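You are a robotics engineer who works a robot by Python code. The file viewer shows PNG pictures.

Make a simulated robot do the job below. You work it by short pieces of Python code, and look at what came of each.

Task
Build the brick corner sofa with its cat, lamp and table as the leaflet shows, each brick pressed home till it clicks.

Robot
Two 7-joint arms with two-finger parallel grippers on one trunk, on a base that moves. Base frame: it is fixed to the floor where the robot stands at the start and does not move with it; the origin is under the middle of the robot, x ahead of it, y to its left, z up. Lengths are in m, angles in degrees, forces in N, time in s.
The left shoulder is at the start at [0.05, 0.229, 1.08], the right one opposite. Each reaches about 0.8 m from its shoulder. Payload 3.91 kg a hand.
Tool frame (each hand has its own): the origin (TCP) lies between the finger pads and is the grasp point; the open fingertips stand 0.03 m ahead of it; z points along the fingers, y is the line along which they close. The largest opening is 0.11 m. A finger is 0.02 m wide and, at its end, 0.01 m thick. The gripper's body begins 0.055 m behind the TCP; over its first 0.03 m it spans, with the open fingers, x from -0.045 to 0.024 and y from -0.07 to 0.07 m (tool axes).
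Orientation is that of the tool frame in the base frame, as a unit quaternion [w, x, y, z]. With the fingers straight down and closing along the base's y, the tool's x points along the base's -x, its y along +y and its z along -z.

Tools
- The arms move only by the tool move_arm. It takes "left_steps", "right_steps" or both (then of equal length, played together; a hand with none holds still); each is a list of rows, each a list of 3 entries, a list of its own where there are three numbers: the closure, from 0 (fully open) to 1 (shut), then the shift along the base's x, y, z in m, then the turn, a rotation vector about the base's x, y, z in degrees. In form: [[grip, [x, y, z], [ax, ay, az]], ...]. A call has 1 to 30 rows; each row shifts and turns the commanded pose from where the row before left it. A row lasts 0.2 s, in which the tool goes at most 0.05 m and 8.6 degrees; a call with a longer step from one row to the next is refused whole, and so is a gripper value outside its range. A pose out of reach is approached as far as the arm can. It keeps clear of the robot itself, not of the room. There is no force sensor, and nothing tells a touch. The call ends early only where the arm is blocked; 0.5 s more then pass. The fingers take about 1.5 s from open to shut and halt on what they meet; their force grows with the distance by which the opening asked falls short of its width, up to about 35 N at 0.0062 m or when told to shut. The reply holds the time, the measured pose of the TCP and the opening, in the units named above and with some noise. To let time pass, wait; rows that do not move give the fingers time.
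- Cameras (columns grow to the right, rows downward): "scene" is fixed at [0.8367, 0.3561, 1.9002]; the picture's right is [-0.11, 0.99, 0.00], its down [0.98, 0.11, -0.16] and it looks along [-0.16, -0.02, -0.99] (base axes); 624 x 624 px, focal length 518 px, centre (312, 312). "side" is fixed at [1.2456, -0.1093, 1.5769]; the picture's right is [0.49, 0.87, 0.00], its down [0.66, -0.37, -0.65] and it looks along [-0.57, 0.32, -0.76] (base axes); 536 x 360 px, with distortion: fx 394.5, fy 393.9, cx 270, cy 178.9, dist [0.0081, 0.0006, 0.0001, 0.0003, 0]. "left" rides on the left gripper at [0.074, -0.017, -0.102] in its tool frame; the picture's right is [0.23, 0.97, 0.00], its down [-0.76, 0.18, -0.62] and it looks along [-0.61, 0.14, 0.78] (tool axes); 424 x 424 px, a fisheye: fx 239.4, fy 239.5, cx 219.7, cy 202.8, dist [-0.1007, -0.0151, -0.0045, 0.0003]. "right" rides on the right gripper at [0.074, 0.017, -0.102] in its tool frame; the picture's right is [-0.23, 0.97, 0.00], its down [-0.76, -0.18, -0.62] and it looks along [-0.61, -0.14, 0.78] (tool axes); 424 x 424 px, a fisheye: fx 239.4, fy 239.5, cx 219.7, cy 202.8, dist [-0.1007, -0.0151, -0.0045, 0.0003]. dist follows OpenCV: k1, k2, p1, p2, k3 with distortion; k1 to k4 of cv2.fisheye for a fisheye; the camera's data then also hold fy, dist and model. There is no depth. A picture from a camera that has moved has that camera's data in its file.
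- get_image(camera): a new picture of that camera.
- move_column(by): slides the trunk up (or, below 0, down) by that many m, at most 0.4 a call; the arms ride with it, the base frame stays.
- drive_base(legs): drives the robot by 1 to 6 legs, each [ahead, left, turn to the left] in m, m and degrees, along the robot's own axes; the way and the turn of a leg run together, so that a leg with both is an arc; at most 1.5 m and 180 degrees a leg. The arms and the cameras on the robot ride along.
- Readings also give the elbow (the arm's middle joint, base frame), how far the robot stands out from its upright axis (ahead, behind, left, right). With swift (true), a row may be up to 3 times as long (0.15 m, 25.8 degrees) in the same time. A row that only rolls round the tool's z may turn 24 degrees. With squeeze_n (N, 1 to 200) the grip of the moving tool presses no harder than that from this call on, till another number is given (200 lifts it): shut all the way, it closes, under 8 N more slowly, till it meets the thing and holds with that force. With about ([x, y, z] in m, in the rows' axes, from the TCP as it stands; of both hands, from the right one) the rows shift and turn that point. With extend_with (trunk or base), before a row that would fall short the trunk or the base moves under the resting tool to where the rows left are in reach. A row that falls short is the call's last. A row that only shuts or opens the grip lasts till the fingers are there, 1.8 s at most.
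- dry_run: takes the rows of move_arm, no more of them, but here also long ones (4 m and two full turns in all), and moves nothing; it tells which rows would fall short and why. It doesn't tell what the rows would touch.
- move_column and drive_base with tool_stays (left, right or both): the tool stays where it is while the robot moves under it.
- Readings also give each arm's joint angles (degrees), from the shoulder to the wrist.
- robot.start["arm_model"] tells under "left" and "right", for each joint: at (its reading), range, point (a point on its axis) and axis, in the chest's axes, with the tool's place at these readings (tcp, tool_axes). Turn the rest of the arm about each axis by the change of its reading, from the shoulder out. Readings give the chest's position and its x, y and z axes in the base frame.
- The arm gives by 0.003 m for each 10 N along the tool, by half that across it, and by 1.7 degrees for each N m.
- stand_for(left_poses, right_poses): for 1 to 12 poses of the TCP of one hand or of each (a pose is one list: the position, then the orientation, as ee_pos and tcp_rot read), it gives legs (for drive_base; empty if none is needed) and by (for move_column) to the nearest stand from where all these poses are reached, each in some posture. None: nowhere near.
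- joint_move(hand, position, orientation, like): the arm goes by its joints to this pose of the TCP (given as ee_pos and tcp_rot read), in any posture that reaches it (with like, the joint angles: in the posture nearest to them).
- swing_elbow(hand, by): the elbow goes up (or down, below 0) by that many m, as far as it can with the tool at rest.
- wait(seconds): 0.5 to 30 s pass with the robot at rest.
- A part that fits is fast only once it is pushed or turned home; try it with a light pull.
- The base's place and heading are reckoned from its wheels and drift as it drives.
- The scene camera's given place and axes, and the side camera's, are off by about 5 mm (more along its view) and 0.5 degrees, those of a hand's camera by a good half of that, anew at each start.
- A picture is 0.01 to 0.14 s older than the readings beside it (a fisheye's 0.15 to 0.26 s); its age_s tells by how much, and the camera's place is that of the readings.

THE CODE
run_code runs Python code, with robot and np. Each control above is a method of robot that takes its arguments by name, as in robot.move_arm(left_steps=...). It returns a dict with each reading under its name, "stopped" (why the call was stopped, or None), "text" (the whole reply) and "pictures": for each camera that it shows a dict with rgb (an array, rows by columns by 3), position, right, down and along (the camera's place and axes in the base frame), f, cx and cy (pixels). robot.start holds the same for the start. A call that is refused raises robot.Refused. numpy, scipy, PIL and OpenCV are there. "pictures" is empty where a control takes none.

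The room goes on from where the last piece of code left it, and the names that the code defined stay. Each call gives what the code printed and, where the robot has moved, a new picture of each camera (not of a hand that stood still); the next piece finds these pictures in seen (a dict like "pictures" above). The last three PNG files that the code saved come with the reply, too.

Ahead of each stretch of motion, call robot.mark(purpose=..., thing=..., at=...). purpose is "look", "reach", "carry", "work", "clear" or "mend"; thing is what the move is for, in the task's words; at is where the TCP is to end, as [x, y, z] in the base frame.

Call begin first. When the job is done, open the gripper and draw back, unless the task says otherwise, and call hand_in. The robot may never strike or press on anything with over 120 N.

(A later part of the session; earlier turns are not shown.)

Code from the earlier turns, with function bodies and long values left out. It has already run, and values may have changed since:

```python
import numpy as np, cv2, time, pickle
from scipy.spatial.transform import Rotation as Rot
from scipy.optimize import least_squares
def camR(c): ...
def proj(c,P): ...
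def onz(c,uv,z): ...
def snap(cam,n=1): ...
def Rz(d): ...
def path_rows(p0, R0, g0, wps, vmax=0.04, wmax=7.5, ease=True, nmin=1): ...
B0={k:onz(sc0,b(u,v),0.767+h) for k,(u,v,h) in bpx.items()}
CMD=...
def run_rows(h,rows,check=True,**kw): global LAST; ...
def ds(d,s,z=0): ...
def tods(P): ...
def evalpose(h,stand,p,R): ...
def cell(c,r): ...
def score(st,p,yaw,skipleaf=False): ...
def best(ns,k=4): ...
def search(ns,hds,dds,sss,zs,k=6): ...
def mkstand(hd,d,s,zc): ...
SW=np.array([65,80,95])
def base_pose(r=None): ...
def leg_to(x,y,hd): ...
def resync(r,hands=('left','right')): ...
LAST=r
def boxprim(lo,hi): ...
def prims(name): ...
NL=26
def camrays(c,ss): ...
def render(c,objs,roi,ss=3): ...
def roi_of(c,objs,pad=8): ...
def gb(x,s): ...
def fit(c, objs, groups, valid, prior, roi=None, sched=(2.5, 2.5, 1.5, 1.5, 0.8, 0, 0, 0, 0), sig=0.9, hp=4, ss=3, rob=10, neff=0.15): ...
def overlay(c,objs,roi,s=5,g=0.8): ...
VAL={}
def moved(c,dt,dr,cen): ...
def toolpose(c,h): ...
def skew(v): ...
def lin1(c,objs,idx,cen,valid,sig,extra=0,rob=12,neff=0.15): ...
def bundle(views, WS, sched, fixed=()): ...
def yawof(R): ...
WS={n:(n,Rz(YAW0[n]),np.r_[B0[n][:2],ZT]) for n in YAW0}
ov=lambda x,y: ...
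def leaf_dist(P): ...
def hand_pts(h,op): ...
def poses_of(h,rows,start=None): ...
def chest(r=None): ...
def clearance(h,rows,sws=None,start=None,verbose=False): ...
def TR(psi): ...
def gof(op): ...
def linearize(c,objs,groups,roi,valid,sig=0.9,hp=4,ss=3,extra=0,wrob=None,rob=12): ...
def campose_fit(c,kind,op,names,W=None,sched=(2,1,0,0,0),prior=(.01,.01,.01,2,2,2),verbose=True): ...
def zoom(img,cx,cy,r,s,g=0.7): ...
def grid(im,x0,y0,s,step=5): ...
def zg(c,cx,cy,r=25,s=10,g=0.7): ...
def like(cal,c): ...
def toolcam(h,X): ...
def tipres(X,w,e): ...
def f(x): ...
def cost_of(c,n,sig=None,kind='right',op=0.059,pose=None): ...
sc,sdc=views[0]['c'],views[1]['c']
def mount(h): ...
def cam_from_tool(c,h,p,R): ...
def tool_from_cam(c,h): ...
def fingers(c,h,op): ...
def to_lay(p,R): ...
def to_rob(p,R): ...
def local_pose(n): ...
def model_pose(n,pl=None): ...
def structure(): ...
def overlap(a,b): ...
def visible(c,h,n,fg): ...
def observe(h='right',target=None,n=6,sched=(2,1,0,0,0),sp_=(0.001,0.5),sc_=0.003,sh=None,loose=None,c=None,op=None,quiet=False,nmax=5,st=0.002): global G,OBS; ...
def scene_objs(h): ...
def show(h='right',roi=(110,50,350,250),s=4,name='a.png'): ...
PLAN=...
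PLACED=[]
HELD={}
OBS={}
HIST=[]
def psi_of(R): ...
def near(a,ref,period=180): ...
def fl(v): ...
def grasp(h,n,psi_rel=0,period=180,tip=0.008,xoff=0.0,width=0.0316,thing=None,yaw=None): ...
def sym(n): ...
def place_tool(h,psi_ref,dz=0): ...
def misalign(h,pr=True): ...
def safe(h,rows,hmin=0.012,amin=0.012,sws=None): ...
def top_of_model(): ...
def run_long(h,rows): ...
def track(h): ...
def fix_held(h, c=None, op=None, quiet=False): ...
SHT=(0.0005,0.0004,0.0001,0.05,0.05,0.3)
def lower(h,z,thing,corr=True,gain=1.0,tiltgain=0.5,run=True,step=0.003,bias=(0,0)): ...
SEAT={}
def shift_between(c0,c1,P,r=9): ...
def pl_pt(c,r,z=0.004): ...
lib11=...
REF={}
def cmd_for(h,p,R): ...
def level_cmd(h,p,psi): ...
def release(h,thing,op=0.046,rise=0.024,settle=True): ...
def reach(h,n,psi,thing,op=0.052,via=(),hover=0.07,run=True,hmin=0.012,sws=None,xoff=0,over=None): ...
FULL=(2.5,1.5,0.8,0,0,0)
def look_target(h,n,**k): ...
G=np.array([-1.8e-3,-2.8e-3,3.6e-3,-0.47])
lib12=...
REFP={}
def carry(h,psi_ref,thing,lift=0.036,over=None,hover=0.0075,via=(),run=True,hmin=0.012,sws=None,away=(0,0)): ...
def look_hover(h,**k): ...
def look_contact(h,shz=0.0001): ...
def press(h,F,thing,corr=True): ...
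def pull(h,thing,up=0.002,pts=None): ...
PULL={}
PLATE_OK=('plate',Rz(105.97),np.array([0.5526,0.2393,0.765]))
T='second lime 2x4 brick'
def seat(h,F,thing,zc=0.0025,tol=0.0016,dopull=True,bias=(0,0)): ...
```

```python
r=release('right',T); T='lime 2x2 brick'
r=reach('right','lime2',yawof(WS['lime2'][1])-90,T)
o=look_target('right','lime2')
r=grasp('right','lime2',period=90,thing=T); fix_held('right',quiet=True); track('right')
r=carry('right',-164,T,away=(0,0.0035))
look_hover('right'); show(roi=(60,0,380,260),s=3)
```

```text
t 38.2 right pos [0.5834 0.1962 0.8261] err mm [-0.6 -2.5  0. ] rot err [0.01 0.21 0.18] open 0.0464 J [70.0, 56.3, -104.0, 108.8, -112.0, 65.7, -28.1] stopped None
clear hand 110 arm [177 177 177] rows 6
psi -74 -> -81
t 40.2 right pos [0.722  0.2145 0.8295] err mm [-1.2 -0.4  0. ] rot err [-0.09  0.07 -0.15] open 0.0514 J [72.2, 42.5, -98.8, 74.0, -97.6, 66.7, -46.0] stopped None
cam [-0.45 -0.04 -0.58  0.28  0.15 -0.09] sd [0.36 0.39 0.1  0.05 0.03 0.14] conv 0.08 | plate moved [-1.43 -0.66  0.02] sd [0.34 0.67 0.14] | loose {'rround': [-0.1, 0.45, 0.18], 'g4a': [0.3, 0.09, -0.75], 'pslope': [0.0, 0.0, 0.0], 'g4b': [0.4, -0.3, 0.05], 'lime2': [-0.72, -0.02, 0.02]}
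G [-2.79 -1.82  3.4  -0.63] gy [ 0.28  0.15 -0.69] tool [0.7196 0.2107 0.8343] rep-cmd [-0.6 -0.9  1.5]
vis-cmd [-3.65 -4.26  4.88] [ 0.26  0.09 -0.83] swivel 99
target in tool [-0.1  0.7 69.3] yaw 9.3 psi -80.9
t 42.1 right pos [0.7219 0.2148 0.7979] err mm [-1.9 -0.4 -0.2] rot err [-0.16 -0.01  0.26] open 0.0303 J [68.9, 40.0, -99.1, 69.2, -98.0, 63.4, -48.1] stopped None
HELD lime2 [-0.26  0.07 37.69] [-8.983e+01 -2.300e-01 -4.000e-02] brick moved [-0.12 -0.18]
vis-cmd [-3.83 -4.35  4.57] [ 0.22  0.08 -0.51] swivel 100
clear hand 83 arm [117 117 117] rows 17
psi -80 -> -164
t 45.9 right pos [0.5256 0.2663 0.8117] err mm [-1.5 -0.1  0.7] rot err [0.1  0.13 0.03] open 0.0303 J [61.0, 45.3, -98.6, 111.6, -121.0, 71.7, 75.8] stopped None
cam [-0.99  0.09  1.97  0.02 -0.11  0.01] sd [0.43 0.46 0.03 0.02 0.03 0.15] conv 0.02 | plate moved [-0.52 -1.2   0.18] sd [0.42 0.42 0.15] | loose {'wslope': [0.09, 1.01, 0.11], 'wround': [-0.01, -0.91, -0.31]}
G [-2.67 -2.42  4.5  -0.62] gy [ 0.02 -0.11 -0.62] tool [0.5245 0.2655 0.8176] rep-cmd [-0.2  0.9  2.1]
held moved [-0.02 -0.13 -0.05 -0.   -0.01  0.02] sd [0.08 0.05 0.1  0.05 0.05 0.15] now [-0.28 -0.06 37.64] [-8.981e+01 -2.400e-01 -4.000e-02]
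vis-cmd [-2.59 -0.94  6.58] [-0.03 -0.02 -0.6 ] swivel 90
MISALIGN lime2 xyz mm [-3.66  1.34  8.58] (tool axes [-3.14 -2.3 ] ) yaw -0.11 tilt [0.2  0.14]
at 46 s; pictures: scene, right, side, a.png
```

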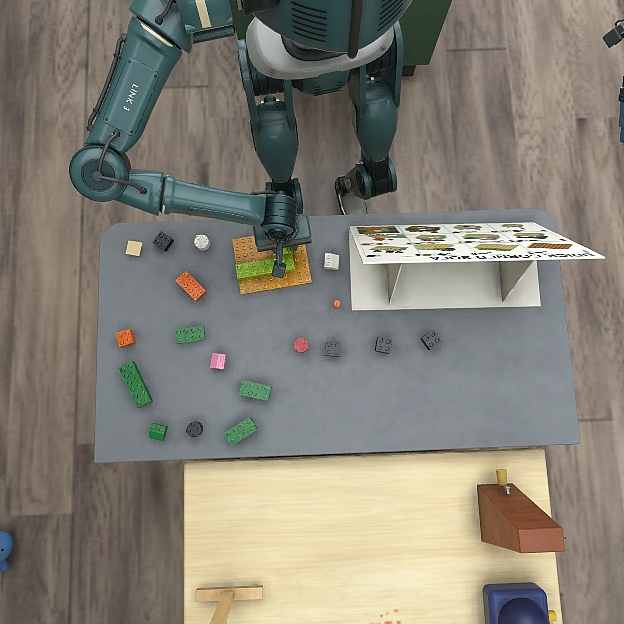

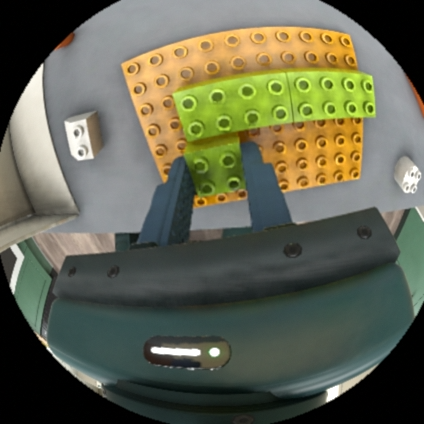

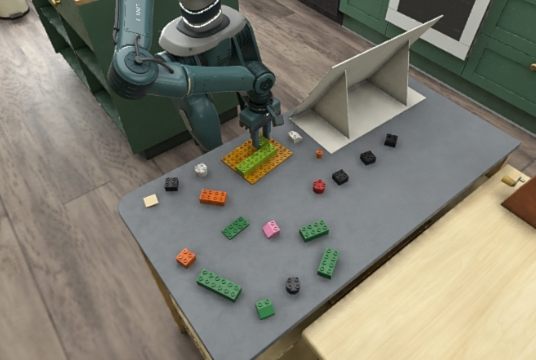

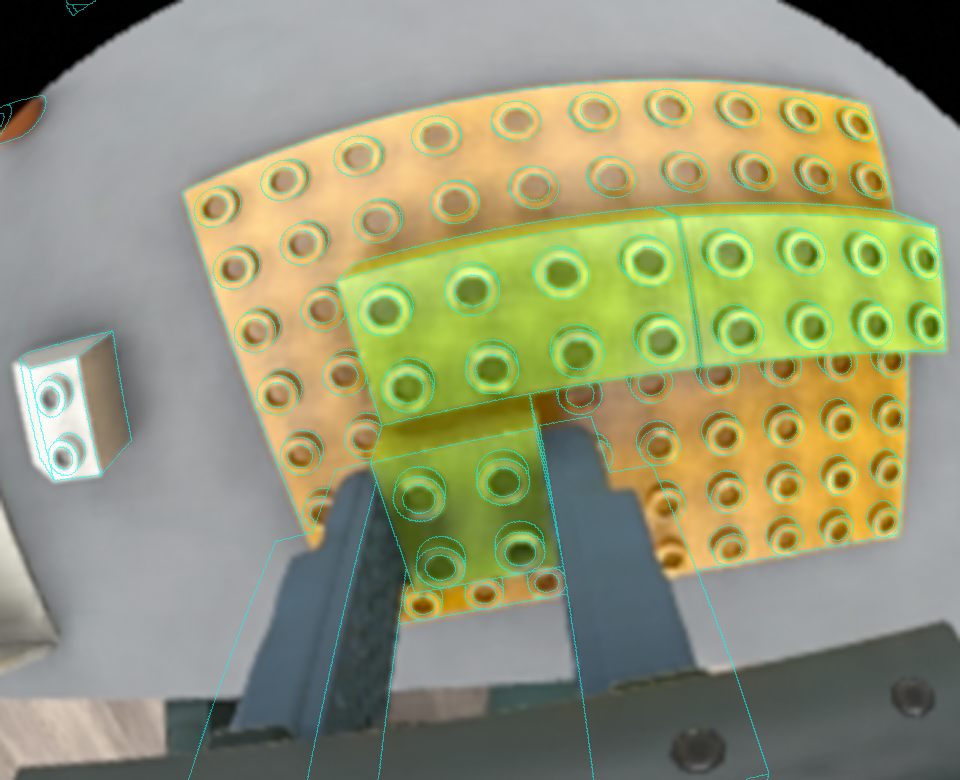

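```python
def seat(h,F,thing,zc=0.0025,tol=0.0016,dopull=True,bias=(0,0),Fmax=None):
    lower(h,zc,thing,bias=bias); d,a=look_contact(h)
    if np.linalg.norm(d[:2])>tol or abs(a)>2.5 or d[2]>0.006: raise RuntimeError('not lined up')
    press(h,F,thing); d,a=look_contact(h,0.0005); print('held',np.round(HELD[h][2]*1e3,2))
    if d[2]>0.0009 and np.linalg.norm(d[:2])<0.0006 and d[2]<0.0036:
        press(h,Fmax or F+12,thing,corr=False); d,a=look_contact(h,0.0005); print('held',np.round(HELD[h][2]*1e3,2))
    if d[2]>0.0009: raise RuntimeError('not home')
    if dopull: return pull(h,thing)
gap=seat('right',26,T)
```

```text
t 47.1 right pos [0.5294 0.2648 0.8083] err mm [-1.3 -0.3  3.3] rot err [ 0.03  0.23 -0.08] open 0.0303 J [60.7, 45.4, -98.6, 110.5, -121.0, 71.1, 74.9] stopped None
vis-cmd [-2.76 -1.28  7.06] [-0.08  0.06 -0.64] swivel 90
MISALIGN lime2 xyz mm [-0.12  0.21  3.04] (tool axes [-0.06 -0.24] ) yaw -0.07 tilt [0.18 0.12]
t 48.1 right pos [0.5294 0.2651 0.8046] err mm [-1.3  0.   9.9] rot err [-0.09  0.21 -0.08] open 0.0303 J [60.2, 45.1, -98.5, 109.8, -121.2, 70.7, 74.7] stopped None
vis-cmd [-2.69 -1.26 14.16] [-0.11  0.06 -0.7 ] swivel 90
MISALIGN lime2 xyz mm [0.03 0.18 0.35] (tool axes [ 0.08 -0.16] ) yaw -0.14 tilt [0.2  0.15]
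held [-3.000e-02  4.000e-02  3.707e+01]
t 48.7 right pos [0.5295 0.2649 0.8047] err mm [-1.2 -0.2  0.2] rot err [-0.09  0.21 -0.08] open 0.0303 J [60.3, 45.3, -98.5, 110.2, -121.3, 70.9, 74.8] stopped None
PULL: gap opened 0.0 mm; err [0.79 0.79 6.72] tool rose by reading [ 0.1 -0.2  0.1]
at 49 s; pictures: scene, right, side
```

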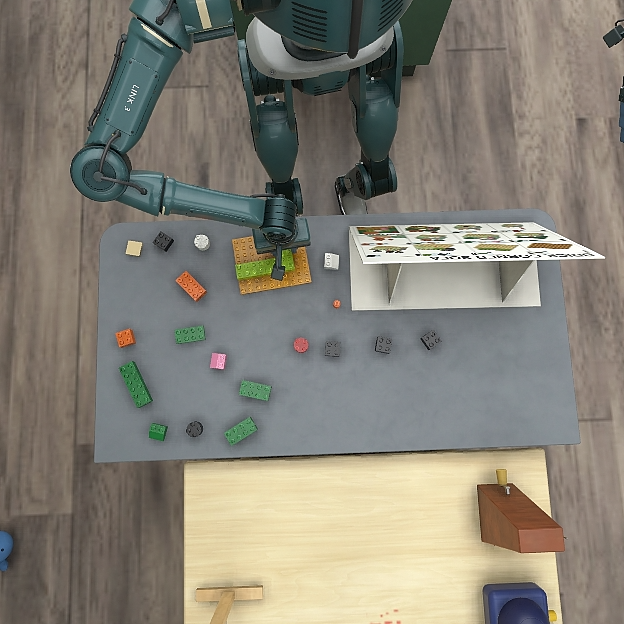

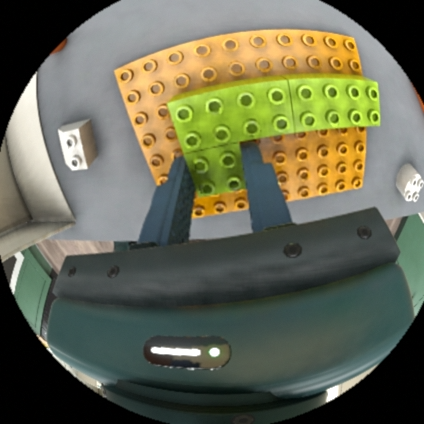

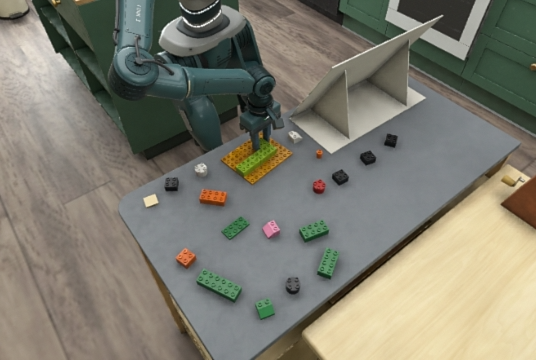

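```python
lib13=r'''
def pull_eval(h,o0,raw):
    n=HELD[h][0]; c=o0['c']; objs=scene_objs(h); no=len(objs)-1; objs=objs+fingers(c,h,o0['op']); ns=len(structure()); lab,zb,D=render(c,objs,(0,0,424,270),1); oid=(lab-1)//NL
    hp=lambda im:(gb(im,0.8)-gb(im,4)); I0=hp(o0['raw']['rgb'].astype(np.float32)); I1=hp(raw['rgb'].astype(np.float32))
    smp=lambda I,uv:cv2.remap(I,uv[:,None,0].astype(np.float32),uv[:,None,1].astype(np.float32),cv2.INTER_CUBIC)
    m=cv2.erode(((oid>=0)&(oid<ns)).astype(np.uint8)*VAL[h][:270],np.ones((5,5),np.uint8))>0; X=c['position']+(D[m]*zb[m][:,None])@camR(c)
    X=X[np.linalg.norm((X-model_pose(n)[2])[:,:2],axis=1)<0.06][:30000]; a=smp(I0,proj(c,X)); zs=np.arange(-0.001,0.0041,0.0001)
    e=[np.abs(smp(I1,proj(c,X-[0,0,z]))-a).mean() for z in zs]; gap=zs[np.argmin(e)]
    m=((oid>=ns)&(oid<no)&(zb<0.4)&(cv2.erode(VAL[h],np.ones((7,7),np.uint8))[:270]>0)); rise=None
    if m.sum()>150:
        X=c['position']+(D[m]*zb[m][:,None])@camR(c); X=X[::max(1,len(X)//4000)]; a=smp(I0,proj(c,X)); f=lambda x:(smp(I1,proj(c,X-x*1e-3))-a).ravel().astype(float)
        best=min((least_squares(f,np.array([0.01,0.01,z0]),diff_step=None,x_scale=1,jac=lambda x:np.stack([(f(x+d)-f(x-d))/0.4 for d in 0.2*np.eye(3)],1),max_nfev=15) for z0 in (0.1,2)),key=lambda s:s.cost); rise=np.round(best.x,1)
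    print('PULL: gap opened',round(gap*1e3,2),'mm; err',np.round([min(e),e[10],e[30]],2),'camera moved against loose bricks',rise); return gap
def pull(h,thing,up=0.002):
    p0,R0,g=CMD[h]; dz=SEAT[h][2]+up-p0[2]; o0=OBS[h]; robot.mark(purpose='work',thing=thing,at=fl(SEAT[h]+[0,0,up]))
    r=run_rows(h,[[g,[0,0,float(dz*0.6)],[0,0,0]],[g,[0,0,float(dz*0.4)],[0,0,0]]],check=False); PULL[h]=snap(h,4); return pull_eval(h,o0,PULL[h])
'''
open('lib13.py','w').write(lib13); exec(lib13)
gap=pull_eval('right',OBS['right'],PULL['right'])
assert gap<0.0006
r=release('right',T); T='black 2x2 brick'
r=reach('right','k1',yawof(WS['k1'][1])-180,T)
o=look_target('right','k1'); show(roi=(60,0,380,260),s=3)
```

```text
PULL: gap opened 0.0 mm; err [0.79 0.79 6.72] camera moved against loose bricks [-0.   0.1 -0. ]
t 50.1 right pos [0.5304 0.2647 0.828 ] err mm [-0.3 -0.4  1.5] rot err [ 0.17  0.02 -0.08] open 0.0466 J [62.1, 46.7, -97.1, 113.2, -119.4, 73.4, 75.0] stopped None
clear hand 92 arm [129 129 129] rows 10
psi -163 -> -116
t 52.5 right pos [ 0.5412 -0.0063  0.8282] err mm [-0.1  0.9 -0.2] rot err [ 0.13  0.22 -0.21] open 0.0516 J [61.3, 90.2, -103.5, 114.3, -109.9, 52.2, -13.6] stopped None
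cam [-0.66  3.21  1.71  0.17 -0.5   0.37] sd [0.64 0.67 0.28 0.14 0.19 0.21] conv 0.06 | plate moved [ 0.31 -0.67  0.03] sd [0.72 0.45 0.26] | loose {'wround': [0.04, 0.51, 0.25], 'tile': [-0.13, -0.4, 0.52], 'k1': [0.07, 0.06, 0.17]}
G [-2.39  0.6   3.96 -0.45] gy [ 0.17 -0.49 -0.19] tool [ 0.538  -0.0056  0.8344] rep-cmd [1.1 0.6 2. ]
vis-cmd [-3.26  1.55  5.96] [ 0.39 -0.22 -0.36] swivel 117
target in tool [-3.7 -0.7 69.3] yaw 63.8 psi -116.1
at 52 s; pictures: scene, right, side, a.png
```

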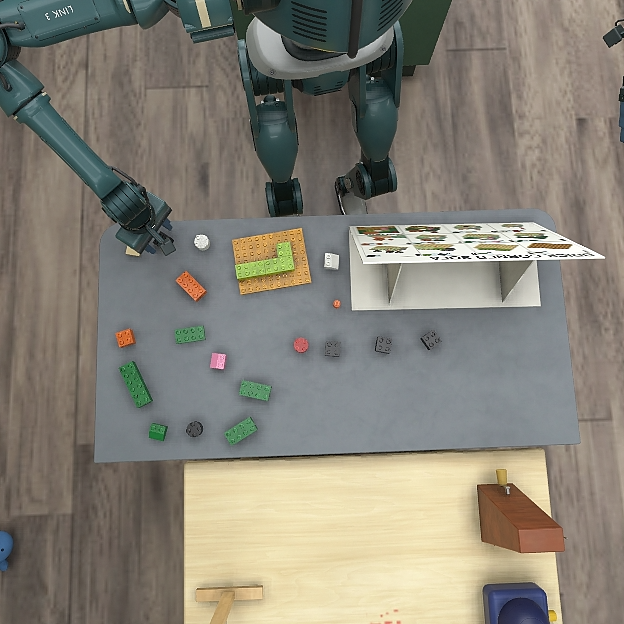

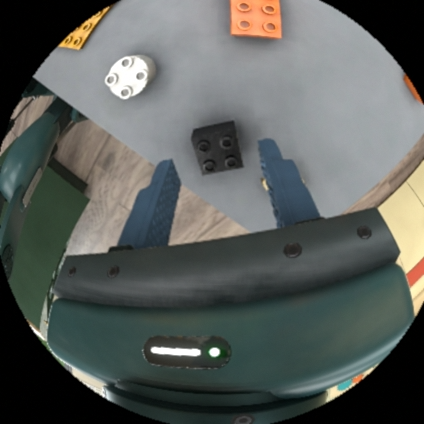

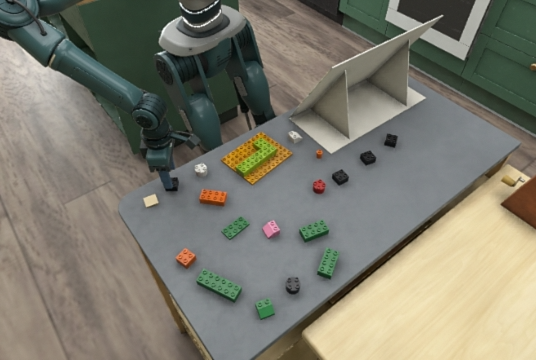

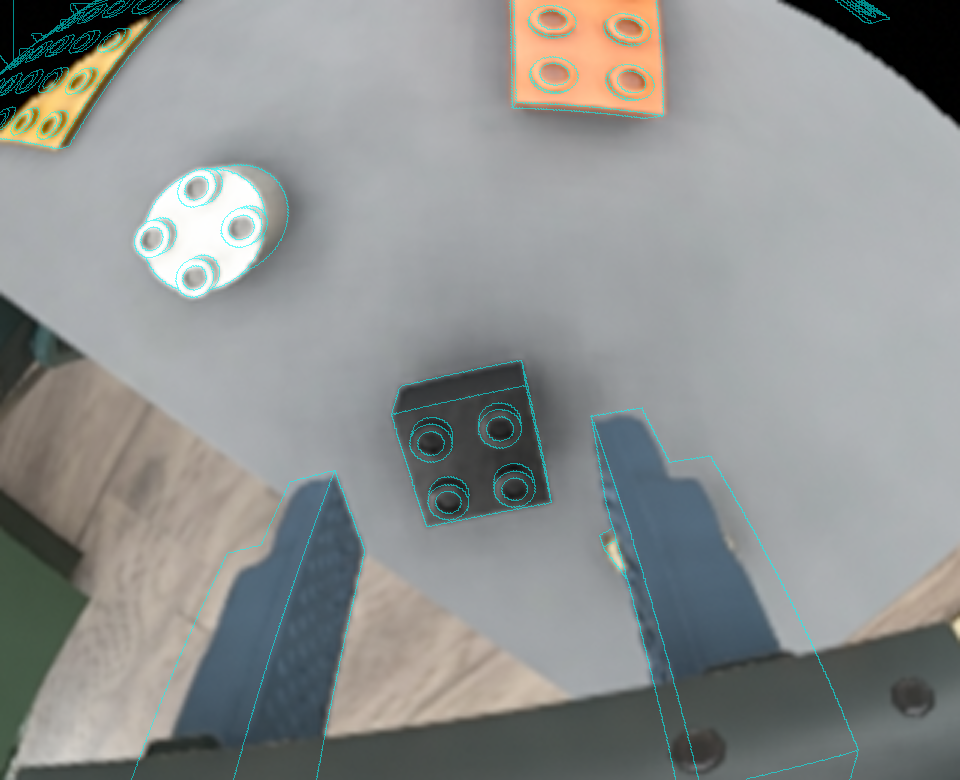

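```python
lib13=lib13.replace("up=0.002","up=0.0033"); exec(lib13)
r=grasp('right','k1',period=90,thing=T); fix_held('right',quiet=True); track('right')
r=carry('right',-74,T,away=(-0.0035,0),hmin=0.008)
look_hover('right'); show(roi=(60,0,380,260),s=3)
```

```text
t 54.2 right pos [ 0.5395 -0.0087  0.7958] err mm [ 0.2  1.  -1.2] rot err [ 0.07  0.32 -0.14] open 0.0302 J [58.0, 86.5, -105.3, 110.2, -112.3, 47.4, -11.7] stopped None
HELD k1 [1.240e+00 3.000e-02 3.635e+01] [-179.73   -0.65    0.2 ] brick moved [ 0.08 -0.05]
vis-cmd [-4.08  0.1   4.29] [ 0.49 -0.46 -0.63] swivel 121
clear hand 12 arm [89 89 89] rows 14
psi -116 -> -74
t 57.4 right pos [0.521  0.2984 0.8083] err mm [ 0.3  0.5 -0.4] rot err [ 0.23  0.12 -0.13] open 0.0302 J [66.2, 38.9, -104.8, 108.9, -118.7, 69.4, -9.4] stopped None
cam [ 0.88  0.32  0.63 -0.45 -0.03 -0.27] sd [0.45 0.54 0.08 0.05 0.06 0.29] conv 0.02 | plate moved [ 0.86 -0.87  0.11] sd [0.81 0.44 0.29] | loose {'wslope': [0.5, -0.06, -0.74], 'or1': [-0.61, 0.13, -0.12]}
G [-1.34 -2.23  5.31 -0.52] gy [-0.45 -0.03 -0.71] tool [0.52   0.2958 0.814 ] rep-cmd [ 0.1 -0.4  0. ]
held moved [-0.04 -0.04  0.08 -0.   -0.01  0.12] sd [0.07 0.07 0.09 0.05 0.05 0.17] now [ 1.200e+00 -1.000e-02  3.643e+01] [-179.61   -0.66    0.2 ]
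vis-cmd [-0.72 -2.09  5.35] [-0.32  0.05 -0.76] swivel 92
MISALIGN k1 xyz mm [-0.14  2.85  6.18] (tool axes [2.74 0.64] ) yaw -0.39 tilt [0.05 1.  ]
at 57 s; pictures: scene, right, side, a.png
```

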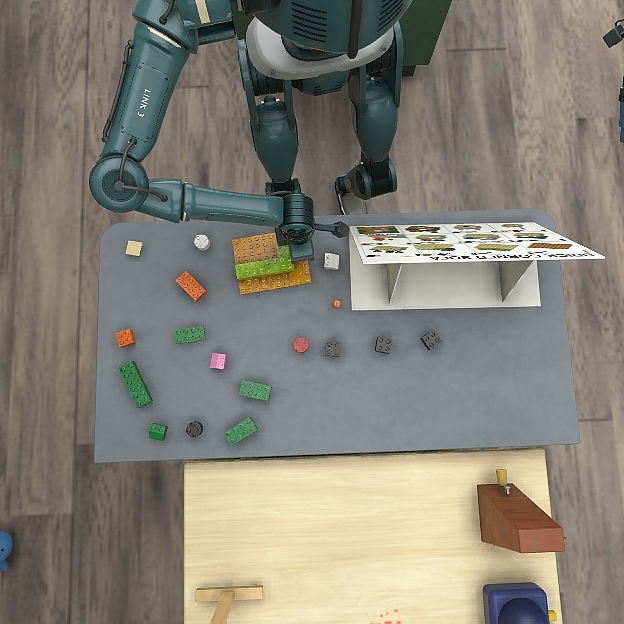

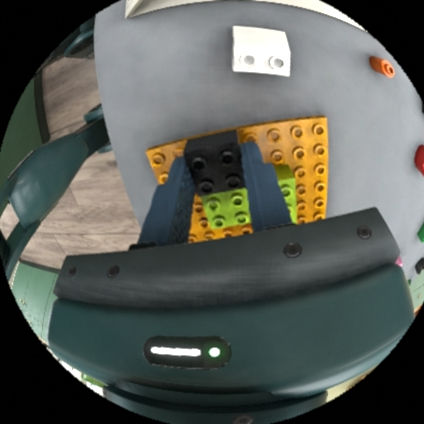

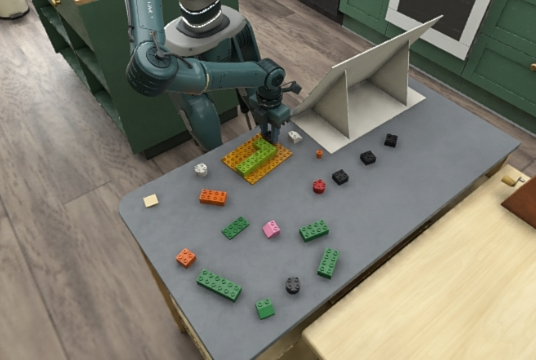

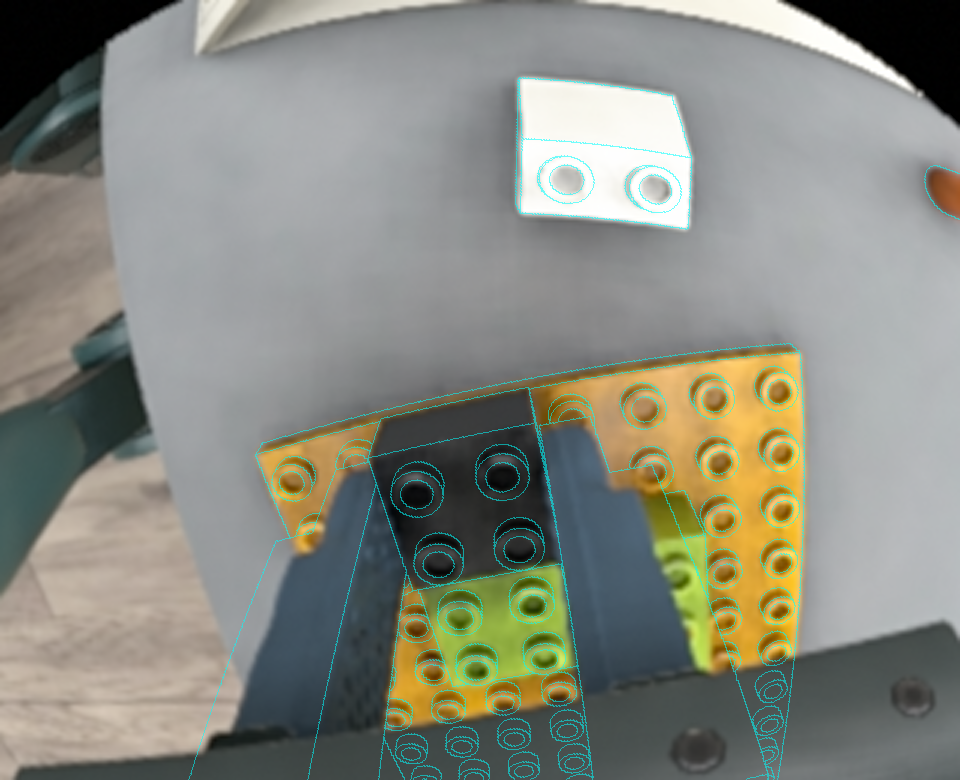

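```python
gap=seat('right',26,T)
```

```text
t 58.4 right pos [0.5212 0.2931 0.807 ] err mm [ 0.3 -1.6  2. ] rot err [ 0.14  0.12 -0.11] open 0.0302 J [65.9, 39.8, -104.9, 109.3, -119.3, 68.4, -10.1] stopped None
vis-cmd [-1.28 -2.94  6.1 ] [-0.39  0.19 -0.7 ] swivel 93
MISALIGN k1 xyz mm [-0.83 -0.68  3.3 ] (tool axes [-0.4  -0.99] ) yaw -0.03 tilt [0.16 0.57]
t 59.6 right pos [0.5196 0.2938 0.8036] err mm [-2.1 -1.6  8.9] rot err [-0.3   0.3  -0.11] open 0.0302 J [65.5, 39.1, -104.9, 108.1, -119.0, 68.5, -10.4] stopped None
vis-cmd [-1.7  -2.82 12.5 ] [-0.65  0.3  -0.8 ] swivel 93
MISALIGN k1 xyz mm [ 0.04 -0.18 -0.04] (tool axes [-0.18 -0.01] ) yaw -0.48 tilt [0.27 0.82]
held [ 1.59  0.06 35.83]
t 60.5 right pos [0.521  0.2944 0.8046] err mm [-0.7 -1.  -1.2] rot err [0.27 0.31 0.05] open 0.0302 J [65.7, 39.7, -104.7, 108.8, -119.2, 68.3, -10.5] stopped None
PULL: gap opened -0.1 mm; err [ 3.22  3.28 11.94] camera moved against loose bricks [0.8 0.1 1.5]
at 60 s; pictures: scene, right, side
```

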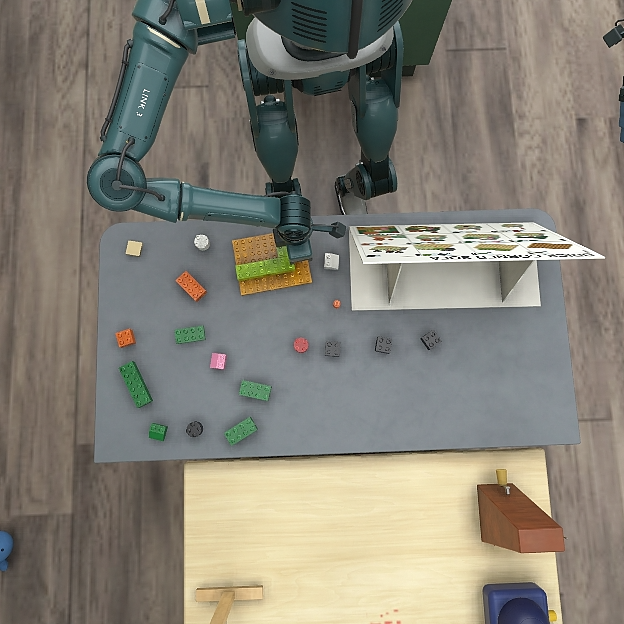

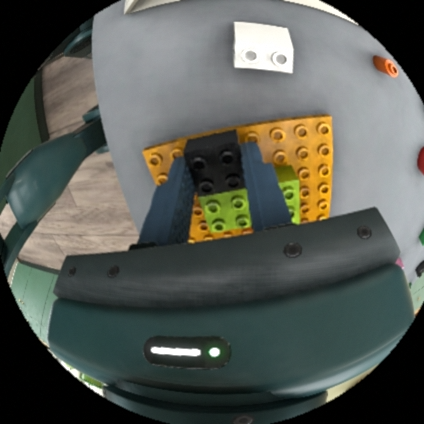

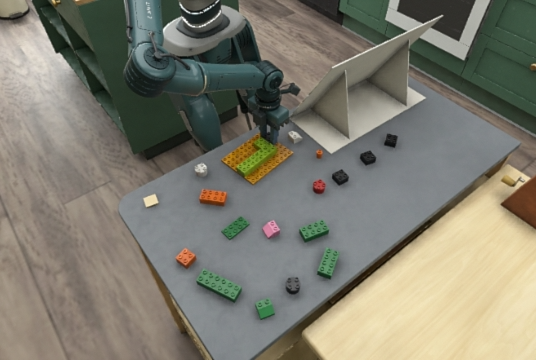

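```python
r=release('right',T); T='black 2x2 brick for the back corner'
psi=yawof(WS['k2'][1])-90
rows=reach('right','k2',psi,T,run=False,hmin=-1); clearance('right',rows,verbose=True)
via=[((0.575,0.245,0.852),-78),((0.69,0.29,0.85),-88)]
rows=reach('right','k2',psi,T,run=False,hmin=-1,via=via); clearance('right',rows,verbose=True)
via2=[((0.60,0.27,0.852),-105),((0.69,0.33,0.85),-150)]
rows=reach('right','k2',psi-90,T,run=False,hmin=-1,via=via2); clearance('right',rows,verbose=True)
rows=reach('right','k2',psi-90,T,run=False,hmin=-1); clearance('right',rows,verbose=True)
```

```text
t 61.9 right pos [0.5205 0.2951 0.8279] err mm [-1.2 -0.3  1.4] rot err [-0.21  0.23  0.05] open 0.0465 J [67.7, 40.4, -103.5, 111.7, -117.2, 71.3, -9.8] stopped None
clear hand -3 arm [39 39 39] rows 9
psi -73 -> -88
swivel 92 hand [20 -3  2 29 26 39 62 72 78] arm [39 39 39] q end [ 72  10 -96  42 -96  71 -39]
clear hand 25 arm [69 70 70] rows 11
psi -73 -> -88
swivel 92 hand [ 25  36  61  63  77 100  87  69  61  72  78] arm [69 70 70] q end [ 72  10 -96  42 -96  71 -39]
clear hand 18 arm [69 70 70] rows 17
psi -73 -> -178
swivel 92 hand [23 18 26 44 66 83 83 76 72 69 70 67 63 61 61 71 78] arm [69 70 70] q end [ 72  10 -96  42 -96  71  51]
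clear hand 1 arm [38 38 38] rows 17
psi -73 -> -178
swivel 92 hand [21  8  1 11 29 40 33 28 26 25 28 33 41 50 60 71 78] arm [38 38 38] q end [ 72  10 -96  42 -96  71  51]
at 62 s; pictures: scene, right, side
```

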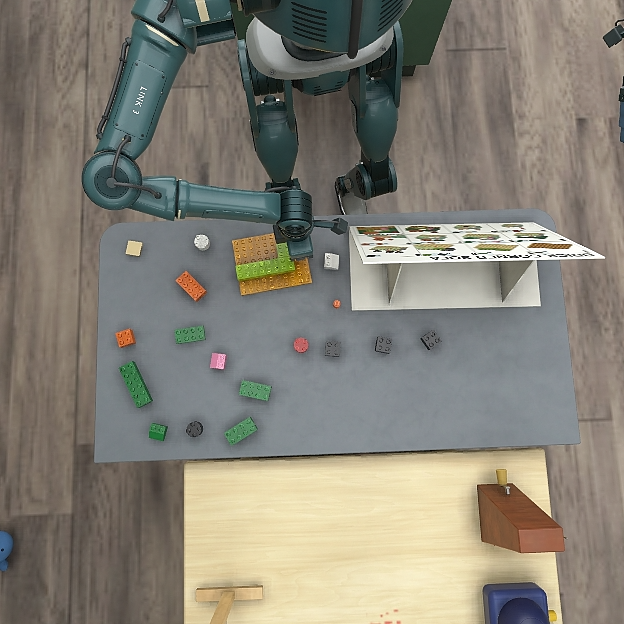

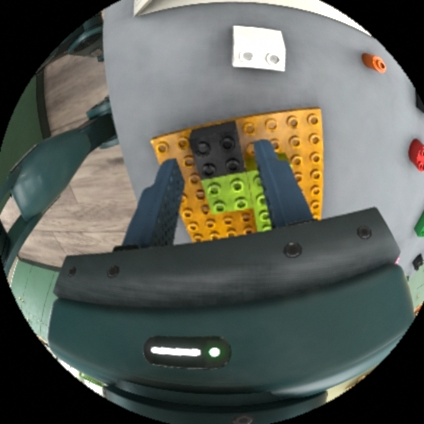

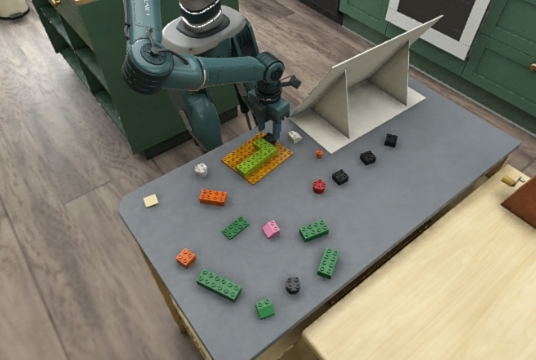

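```python
via2=[((0.585,0.255,0.852),-103),((0.69,0.33,0.85),-150)]
r=reach('right','k2',psi-90,T,via=via2)
o=look_target('right','k2')
r=grasp('right','k2',period=90,thing=T); fix_held('right',quiet=True); track('right')
r=carry('right',-164,T,away=(-0.001,-0.001),via=[((0.665,0.325,0.838),-171)])
look_hover('right'); show(roi=(60,0,380,260),s=3)
```

```text
clear hand 23 arm [69 70 70] rows 17
psi -73 -> -178
t 65.7 right pos [0.7326 0.3968 0.8284] err mm [-0.9  0.5 -1.3] rot err [ 0.23  0.   -0.2 ] open 0.052 J [68.7, 9.8, -87.1, 42.0, -103.7, 73.8, 51.4] stopped None
cam [-2.12 -1.39  0.73  0.2  -0.14 -0.23] sd [0.54 0.54 0.26 0.07 0.14 0.13] conv 0.06 | plate moved [ 0.89 -0.16  0.27] sd [0.71 0.69 0.41] | loose {'rround': [-0.06, -1.45, 0.31], 'k3': [-0.15, 0.32, -0.04], 'k4': [0.02, 1.32, -0.1], 'k2': [-0.45, -0.75, 0.22]}
G [-3.94 -3.41  3.74 -0.66] gy [ 0.21 -0.14 -0.82] tool [0.7296 0.3896 0.8342] rep-cmd [-1.7 -1.5  0.8]
vis-cmd [-3.88 -6.71  4.53] [ 0.35 -0.21 -1.08] swivel 83
target in tool [ 3.5 -1.2 69.2] yaw 1.7 psi -178.8
t 67.6 right pos [0.7367 0.3965 0.7981] err mm [-0.5 -1.5 -0.4] rot err [-0.    0.   -0.28] open 0.0305 J [66.1, 4.5, -87.1, 30.8, -103.4, 70.0, 45.2] stopped None
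HELD k2 [-2.040e+00  1.000e-02  3.764e+01] [179.99  -0.38  -0.29] brick moved [-0.23  1.56]
vis-cmd [-2.3  -5.31  4.18] [ 0.3  -0.37 -0.95] swivel 83
clear hand 45 arm [61 61 61] rows 11
psi -177 -> -164
t 70.2 right pos [0.5842 0.3145 0.8096] err mm [-0.2 -1.9 -1.6] rot err [ 0.19  0.26 -0.27] open 0.0305 J [63.0, 35.9, -94.9, 95.8, -114.5, 72.3, 67.7] stopped None
cam [-1.05  0.69  1.11  0.03 -0.22  0.27] sd [0.54 0.56 0.15 0.05 0.07 0.29] conv 0.06 | plate moved [ 1.33 -0.86  0.69] sd [0.8  0.46 0.29] | loose {'or1': [0.55, -0.51, -0.23], 'wslope': [-0.62, 0.56, 0.35]}
G [-1.97 -3.62  4.95 -0.55] gy [ 0.03 -0.22 -0.36] tool [0.582  0.3115 0.8159] rep-cmd [-1.1 -1.3 -0.3]
held moved [-0.09  0.02  0.03 -0.    0.    0.2 ] sd [0.06 0.06 0.09 0.05 0.05 0.16] now [-2.130e+00  3.000e-02  3.767e+01] [-179.81   -0.38   -0.29]
vis-cmd [-2.39 -4.93  4.68] [ 0.14 -0.13 -0.62] swivel 88
MISALIGN k2 xyz mm [-1.61 -0.33  6.8 ] (tool axes [-1.62 -0.14] ) yaw -0.75 tilt [0.16 0.25]
at 70 s; pictures: scene, right, side, a.png
```

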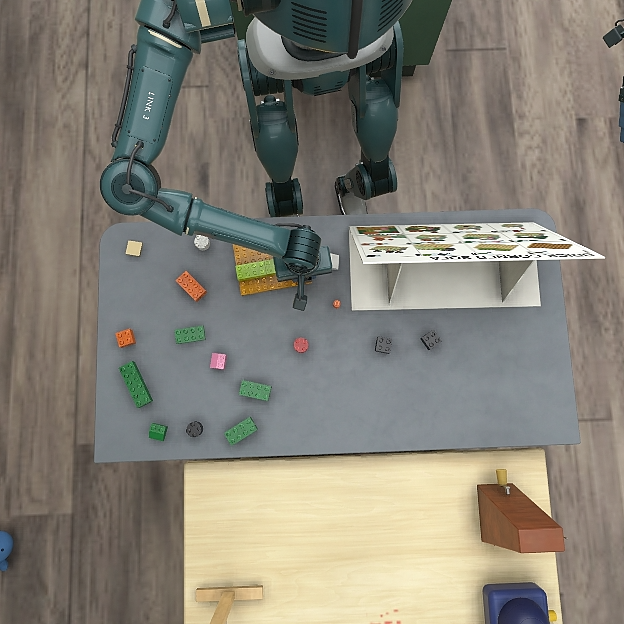

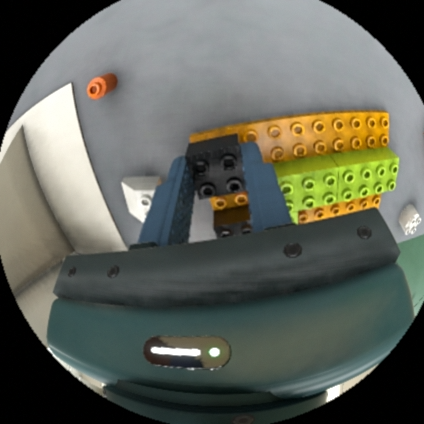

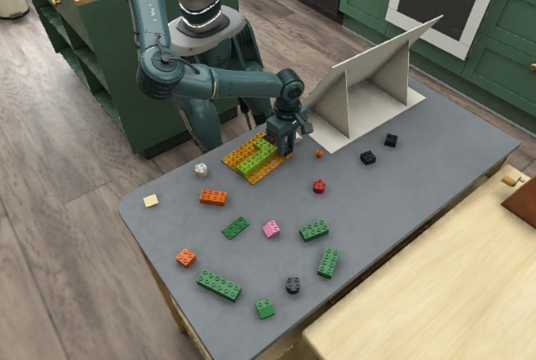

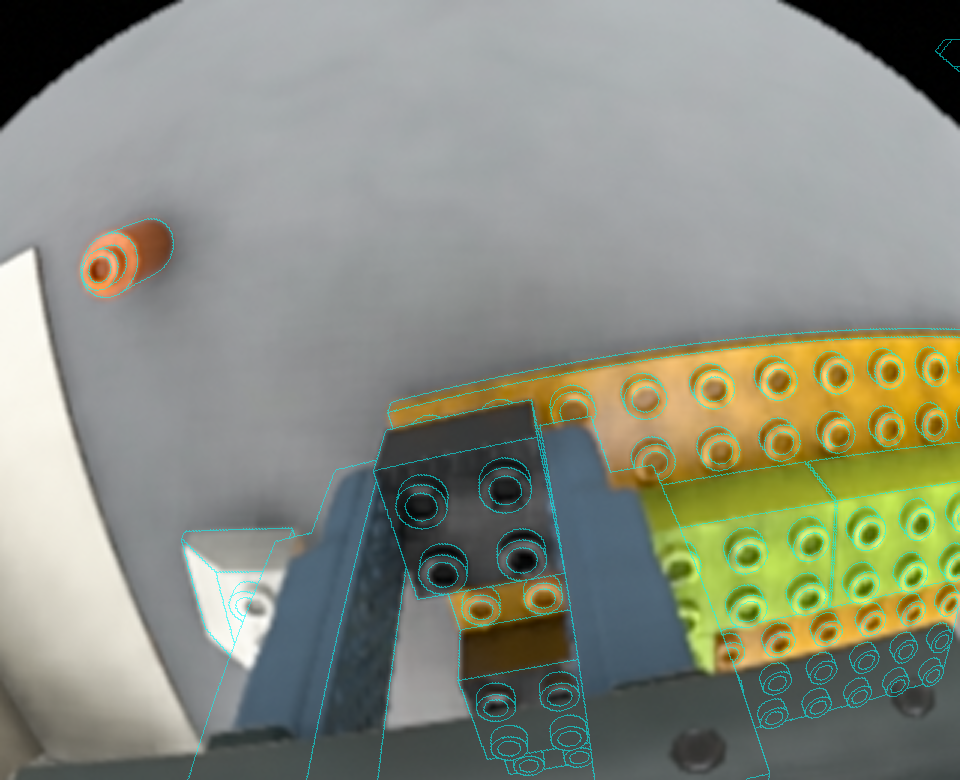

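```python
gap=seat('right',26,T)
print(tods(base_pose()*[1,1,0]), tods(np.array(LAST['chest position'])))
for z in (0.85,0.9,0.95): print('island top?',z,np.round(onz(sdc,(50,8),z),3))
for n in B0:
    if n in WS: B0[n]=WS[n][2]
PC=WS['plate'][2][:2]
def stand_c(hd,s,zc,d=-0.297):
    c=ds(d,s); return (c[0],c[1],hd+8.4,zc)
SW=np.arange(70,121,10); print(SW)
for a in [(45,0.52,1.28),(45,0.58,1.28),(55,0.50,1.28),(55,0.56,1.28),(65,0.45,1.28),(65,0.51,1.28),(75,0.42,1.25)]:
    st=stand_c(*a); sh=np.r_[st[:2],0]+Rz(st[2])@[0.05,-0.229,0]; print(a,np.round(st,3),'shoulder',np.round(tods(sh),3))
    for nm,p,yaw in [('k4',np.r_[B0['k4'][:2],.80],-139),('k3',np.r_[B0['k3'][:2],.80],-184),('pl(8,1)',np.r_[cell(8,1),0.85],-164),('pl(4,1)',np.r_[cell(4,1),0.85],-164)]:
        r_=evalpose('right',st,p,TR(yaw))
        if r_ is None: print('  ',nm,None); continue
        print('  ',nm,'cl',np.round(r_[2]*1000).astype(int),'mar',np.round(r_[1]).astype(int),'q@100',np.round(r_[0][3]).astype(int))
```

```text
t 71.0 right pos [0.5858 0.3162 0.8079] err mm [-0.1 -0.5  1. ] rot err [ 0.16 -0.23  0.02] open 0.0305 J [63.0, 35.5, -95.1, 95.2, -115.0, 71.9, 66.6] stopped None
vis-cmd [-2.17 -4.64  5.63] [ 0.1  -0.47 -0.4 ] swivel 88
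MISALIGN k2 xyz mm [0.56 0.26 3.53] (tool axes [ 0.65 -0.08] ) yaw 0.16 tilt [-0.28  0.16]
t 72.2 right pos [0.5859 0.3163 0.8077] err mm [ 0.5 -0.1 11.1] rot err [-0.12  0.08  0.02] open 0.0305 J [62.8, 35.4, -94.9, 94.7, -114.7, 71.9, 66.2] stopped None
vis-cmd [-1.55 -3.98 15.96] [ 0.11 -0.45 -0.35] swivel 88
MISALIGN k2 xyz mm [0.72 0.72 3.87] (tool axes [ 0.94 -0.48] ) yaw 0.16 tilt [-0.28  0.16]
held [-1.83  0.11 37.27]
Traceback (most recent call last):
  File "code45", line 1, in <module>
    gap=seat('right',26,T)
  File "code39", line 8, in seat
    if d[2]>0.0009: raise RuntimeError('not home')
                    ^^^^^^^^^^^^^^^^^^^^^^^^^^^^^^
RuntimeError: not home
at 72 s; pictures: scene, side
```

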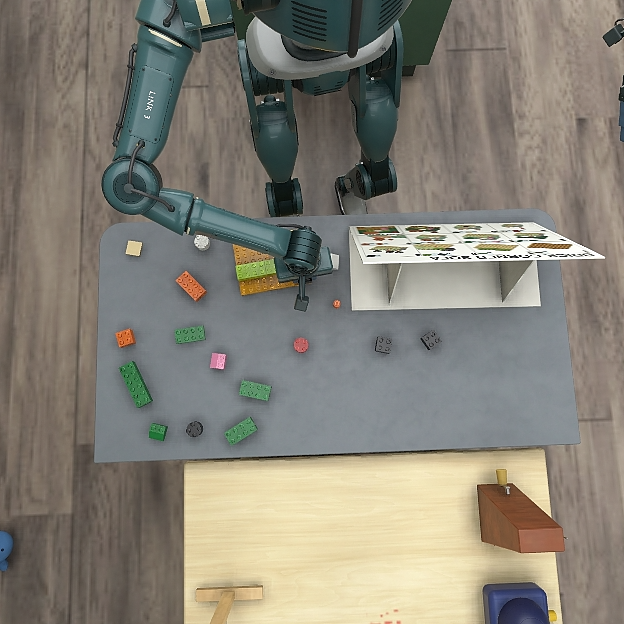

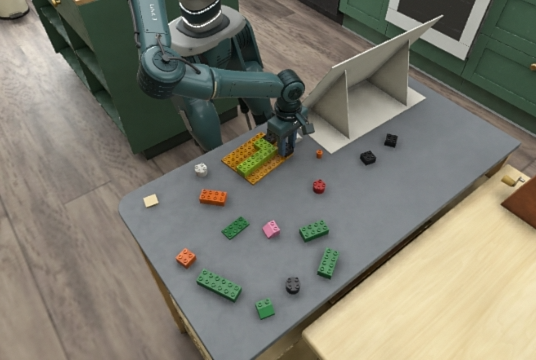

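```python
for o in HIST[-3:]:
    print(np.round(o['p']*1e3,2),np.round(o['cmd'][0]*1e3,2),np.round(o['pr']*1e3,2))
HELD['right']=('k2',HELD['right'][1],np.array([-2.1e-3,0.03e-3,37.65e-3]))
o=observe(n=12,sched=(1,0,0,0),sh=SHT,loose=[]); misalign('right')
show(roi=(170,105,330,245),s=7)
```

```text
[582.01 311.46 815.87] [584.4  316.39 811.2 ] [583.26 315.11 810.92]
[583.77 312.04 812.53] [585.94 316.68 806.9 ] [584.87 316.11 808.53]
[583.83 312.44 812.56] [585.39 316.42 796.6 ] [585.59 315.71 808.36]
cam [-0.36 -0.1   0.49  0.06 -0.33  0.  ] sd [1.05 1.09 0.21 0.06 0.09 0.33] conv 0.04 | plate moved [ 0.04  0.01 -0.01] sd [0.95 0.95 0.33] | loose {}
G [-2.13 -3.21  4.27 -0.45] gy [ 0.07 -0.33 -0.45] tool [0.5841 0.3125 0.8126] rep-cmd [ 0.2 -0.7 11.8]
held moved [ 0.1   0.02 -0.05 -0.    0.01  0.05] sd [0.07 0.06 0.09 0.05 0.05 0.17] now [-2.    0.05 37.6 ] [-179.49   -0.35   -0.3 ]
MISALIGN k2 xyz mm [0.62 0.75 3.62] (tool axes [ 0.85 -0.54] ) yaw 0.06 tilt [-0.18  0.14]
at 72 s; pictures: a.png
```

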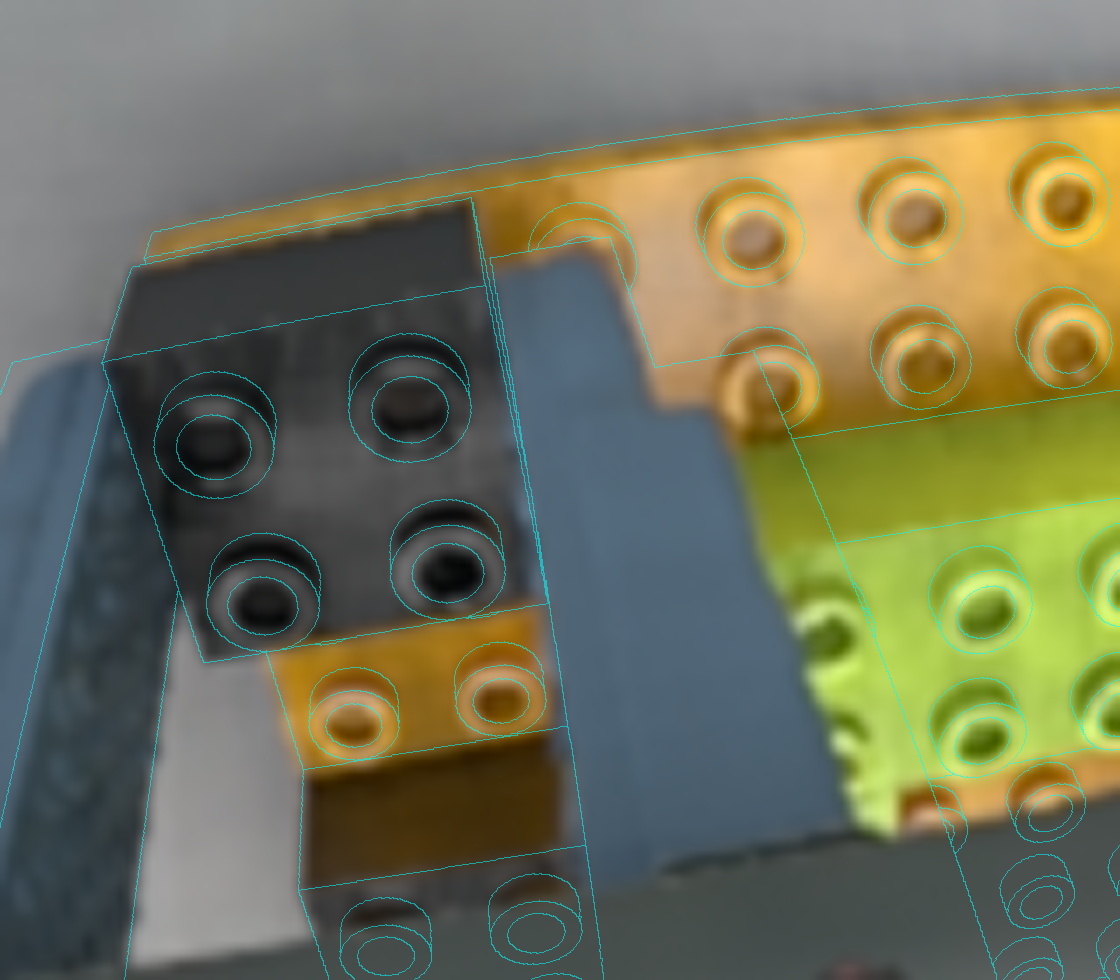

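```python
def ease(h,thing,tol=0.0004,nmax=4,pre=0.0,purpose='work'):
    for k in range(nmax):
        d,a=misalign(h,False); L=np.linalg.norm(d[:2])
        if (L<tol and abs(a)<0.9) or d[2]<0.002: return True
        if L>0.003: raise RuntimeError('far off')
        g=CMD[h][2]; v=Rz(-G[3])@(-d*[1,1,0])*((L+0.0004)/L if L>=tol else 0); w=float(-a) if abs(a)>0.5 else 0.0
        rows=([[g,[0,0,float(pre)],[0,0,0]]] if pre and k==0 else [])+[[g,[float(v[0]),float(v[1]),-0.0005],[0,0,w]],[g,[0,0,0],[0,0,0]]]
        SEAT[h]=SEAT[h]+[v[0],v[1],0]; robot.mark(purpose=purpose,thing=thing,at=fl(SEAT[h])); run_rows(h,rows,check=False); look_contact(h)
    d,a=misalign(h,False); return np.linalg.norm(d[:2])<tol+0.0002
def seat(h,F,thing,zc=0.0025,dopull=True,bias=(0,0),Fmax=None,start=True,pre=0.0):
    if start: lower(h,zc,thing,bias=bias); d,a=look_contact(h)
    d,a=misalign(h,False)
    if abs(a)>3 or d[2]>0.0062: raise RuntimeError('not lined up')
    if not ease(h,thing,pre=pre): raise RuntimeError('not eased')
    press(h,F,thing,corr=False); d,a=look_contact(h,0.0003); print('held',np.round(HELD[h][2]*1e3,2))
    if d[2]>0.0009 and np.linalg.norm(d[:2])<0.0005 and d[2]<0.0033:
        press(h,Fmax or F+12,thing,corr=False); d,a=look_contact(h,0.0003); print('held',np.round(HELD[h][2]*1e3,2))
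    if d[2]>0.0009: raise RuntimeError('not home')
    if dopull: return pull(h,thing)
print(SEAT['right'],CMD['right'][0])
gap=seat('right',28,T,start=False,pre=0.0098)
```

```text
[0.58538539 0.31641867 0.80440088] [0.58538539 0.31641867 0.79660088]
t 72.9 right pos [0.5853 0.3161 0.8078] err mm [0.8 0.8 1.9] rot err [ 0.29 -0.32  0.02] open 0.0305 J [62.8, 35.7, -95.0, 95.7, -115.5, 71.9, 67.0] stopped None
vis-cmd [-1.06 -2.79  6.38] [ 0.11 -0.83 -0.42] swivel 88
MISALIGN k2 xyz mm [-0.25  0.56  3.28] (tool axes [-0.02 -0.61] ) yaw 0.44 tilt [-0.67  0.16]
t 73.5 right pos [0.5843 0.3158 0.8078] err mm [-0.6  1.4  2.4] rot err [ 0.27 -0.21  0.02] open 0.0305 J [62.7, 35.8, -94.9, 95.6, -115.3, 71.7, 66.9] stopped None
vis-cmd [-1.75 -2.35  7.01] [ 0.37 -0.72 -0.46] swivel 88
MISALIGN k2 xyz mm [0.59 0.62 3.48] (tool axes [ 0.8  -0.44] ) yaw 0.02 tilt [-0.57 -0.1 ]
t 74.0 right pos [0.584  0.3154 0.8078] err mm [-0.1  1.9  2.9] rot err [ 0.4  -0.3  -0.09] open 0.0305 J [62.7, 36.0, -94.9, 95.8, -115.5, 71.6, 67.0] stopped None
vis-cmd [-0.92 -1.44  7.46] [ 0.37 -0.64 -0.45] swivel 88
MISALIGN k2 xyz mm [0.39 0.56 3.49] (tool axes [ 0.59 -0.43] ) yaw 0.12 tilt [-0.49 -0.1 ]
t 74.5 right pos [0.5841 0.3148 0.8077] err mm [0.6 2.2 3.3] rot err [ 0.4  -0.3  -0.09] open 0.0305 J [62.7, 36.1, -94.9, 96.0, -115.5, 71.6, 67.0] stopped None
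vis-cmd [-0.61 -1.18  8.07] [ 0.5  -0.72 -0.42] swivel 88
MISALIGN k2 xyz mm [0.61 0.59 3.67] (tool axes [ 0.81 -0.41] ) yaw 0.13 tilt [-0.59 -0.23]
Traceback (most recent call last):
  File "code47", line 22, in <module>
    gap=seat('right',28,T,start=False,pre=0.0098)
  File "code47", line 15, in seat
    if not ease(h,thing,pre=pre): raise RuntimeError('not eased')
                                  ^^^^^^^^^^^^^^^^^^^^^^^^^^^^^^^
RuntimeError: not eased
at 75 s; pictures: scene, side
```

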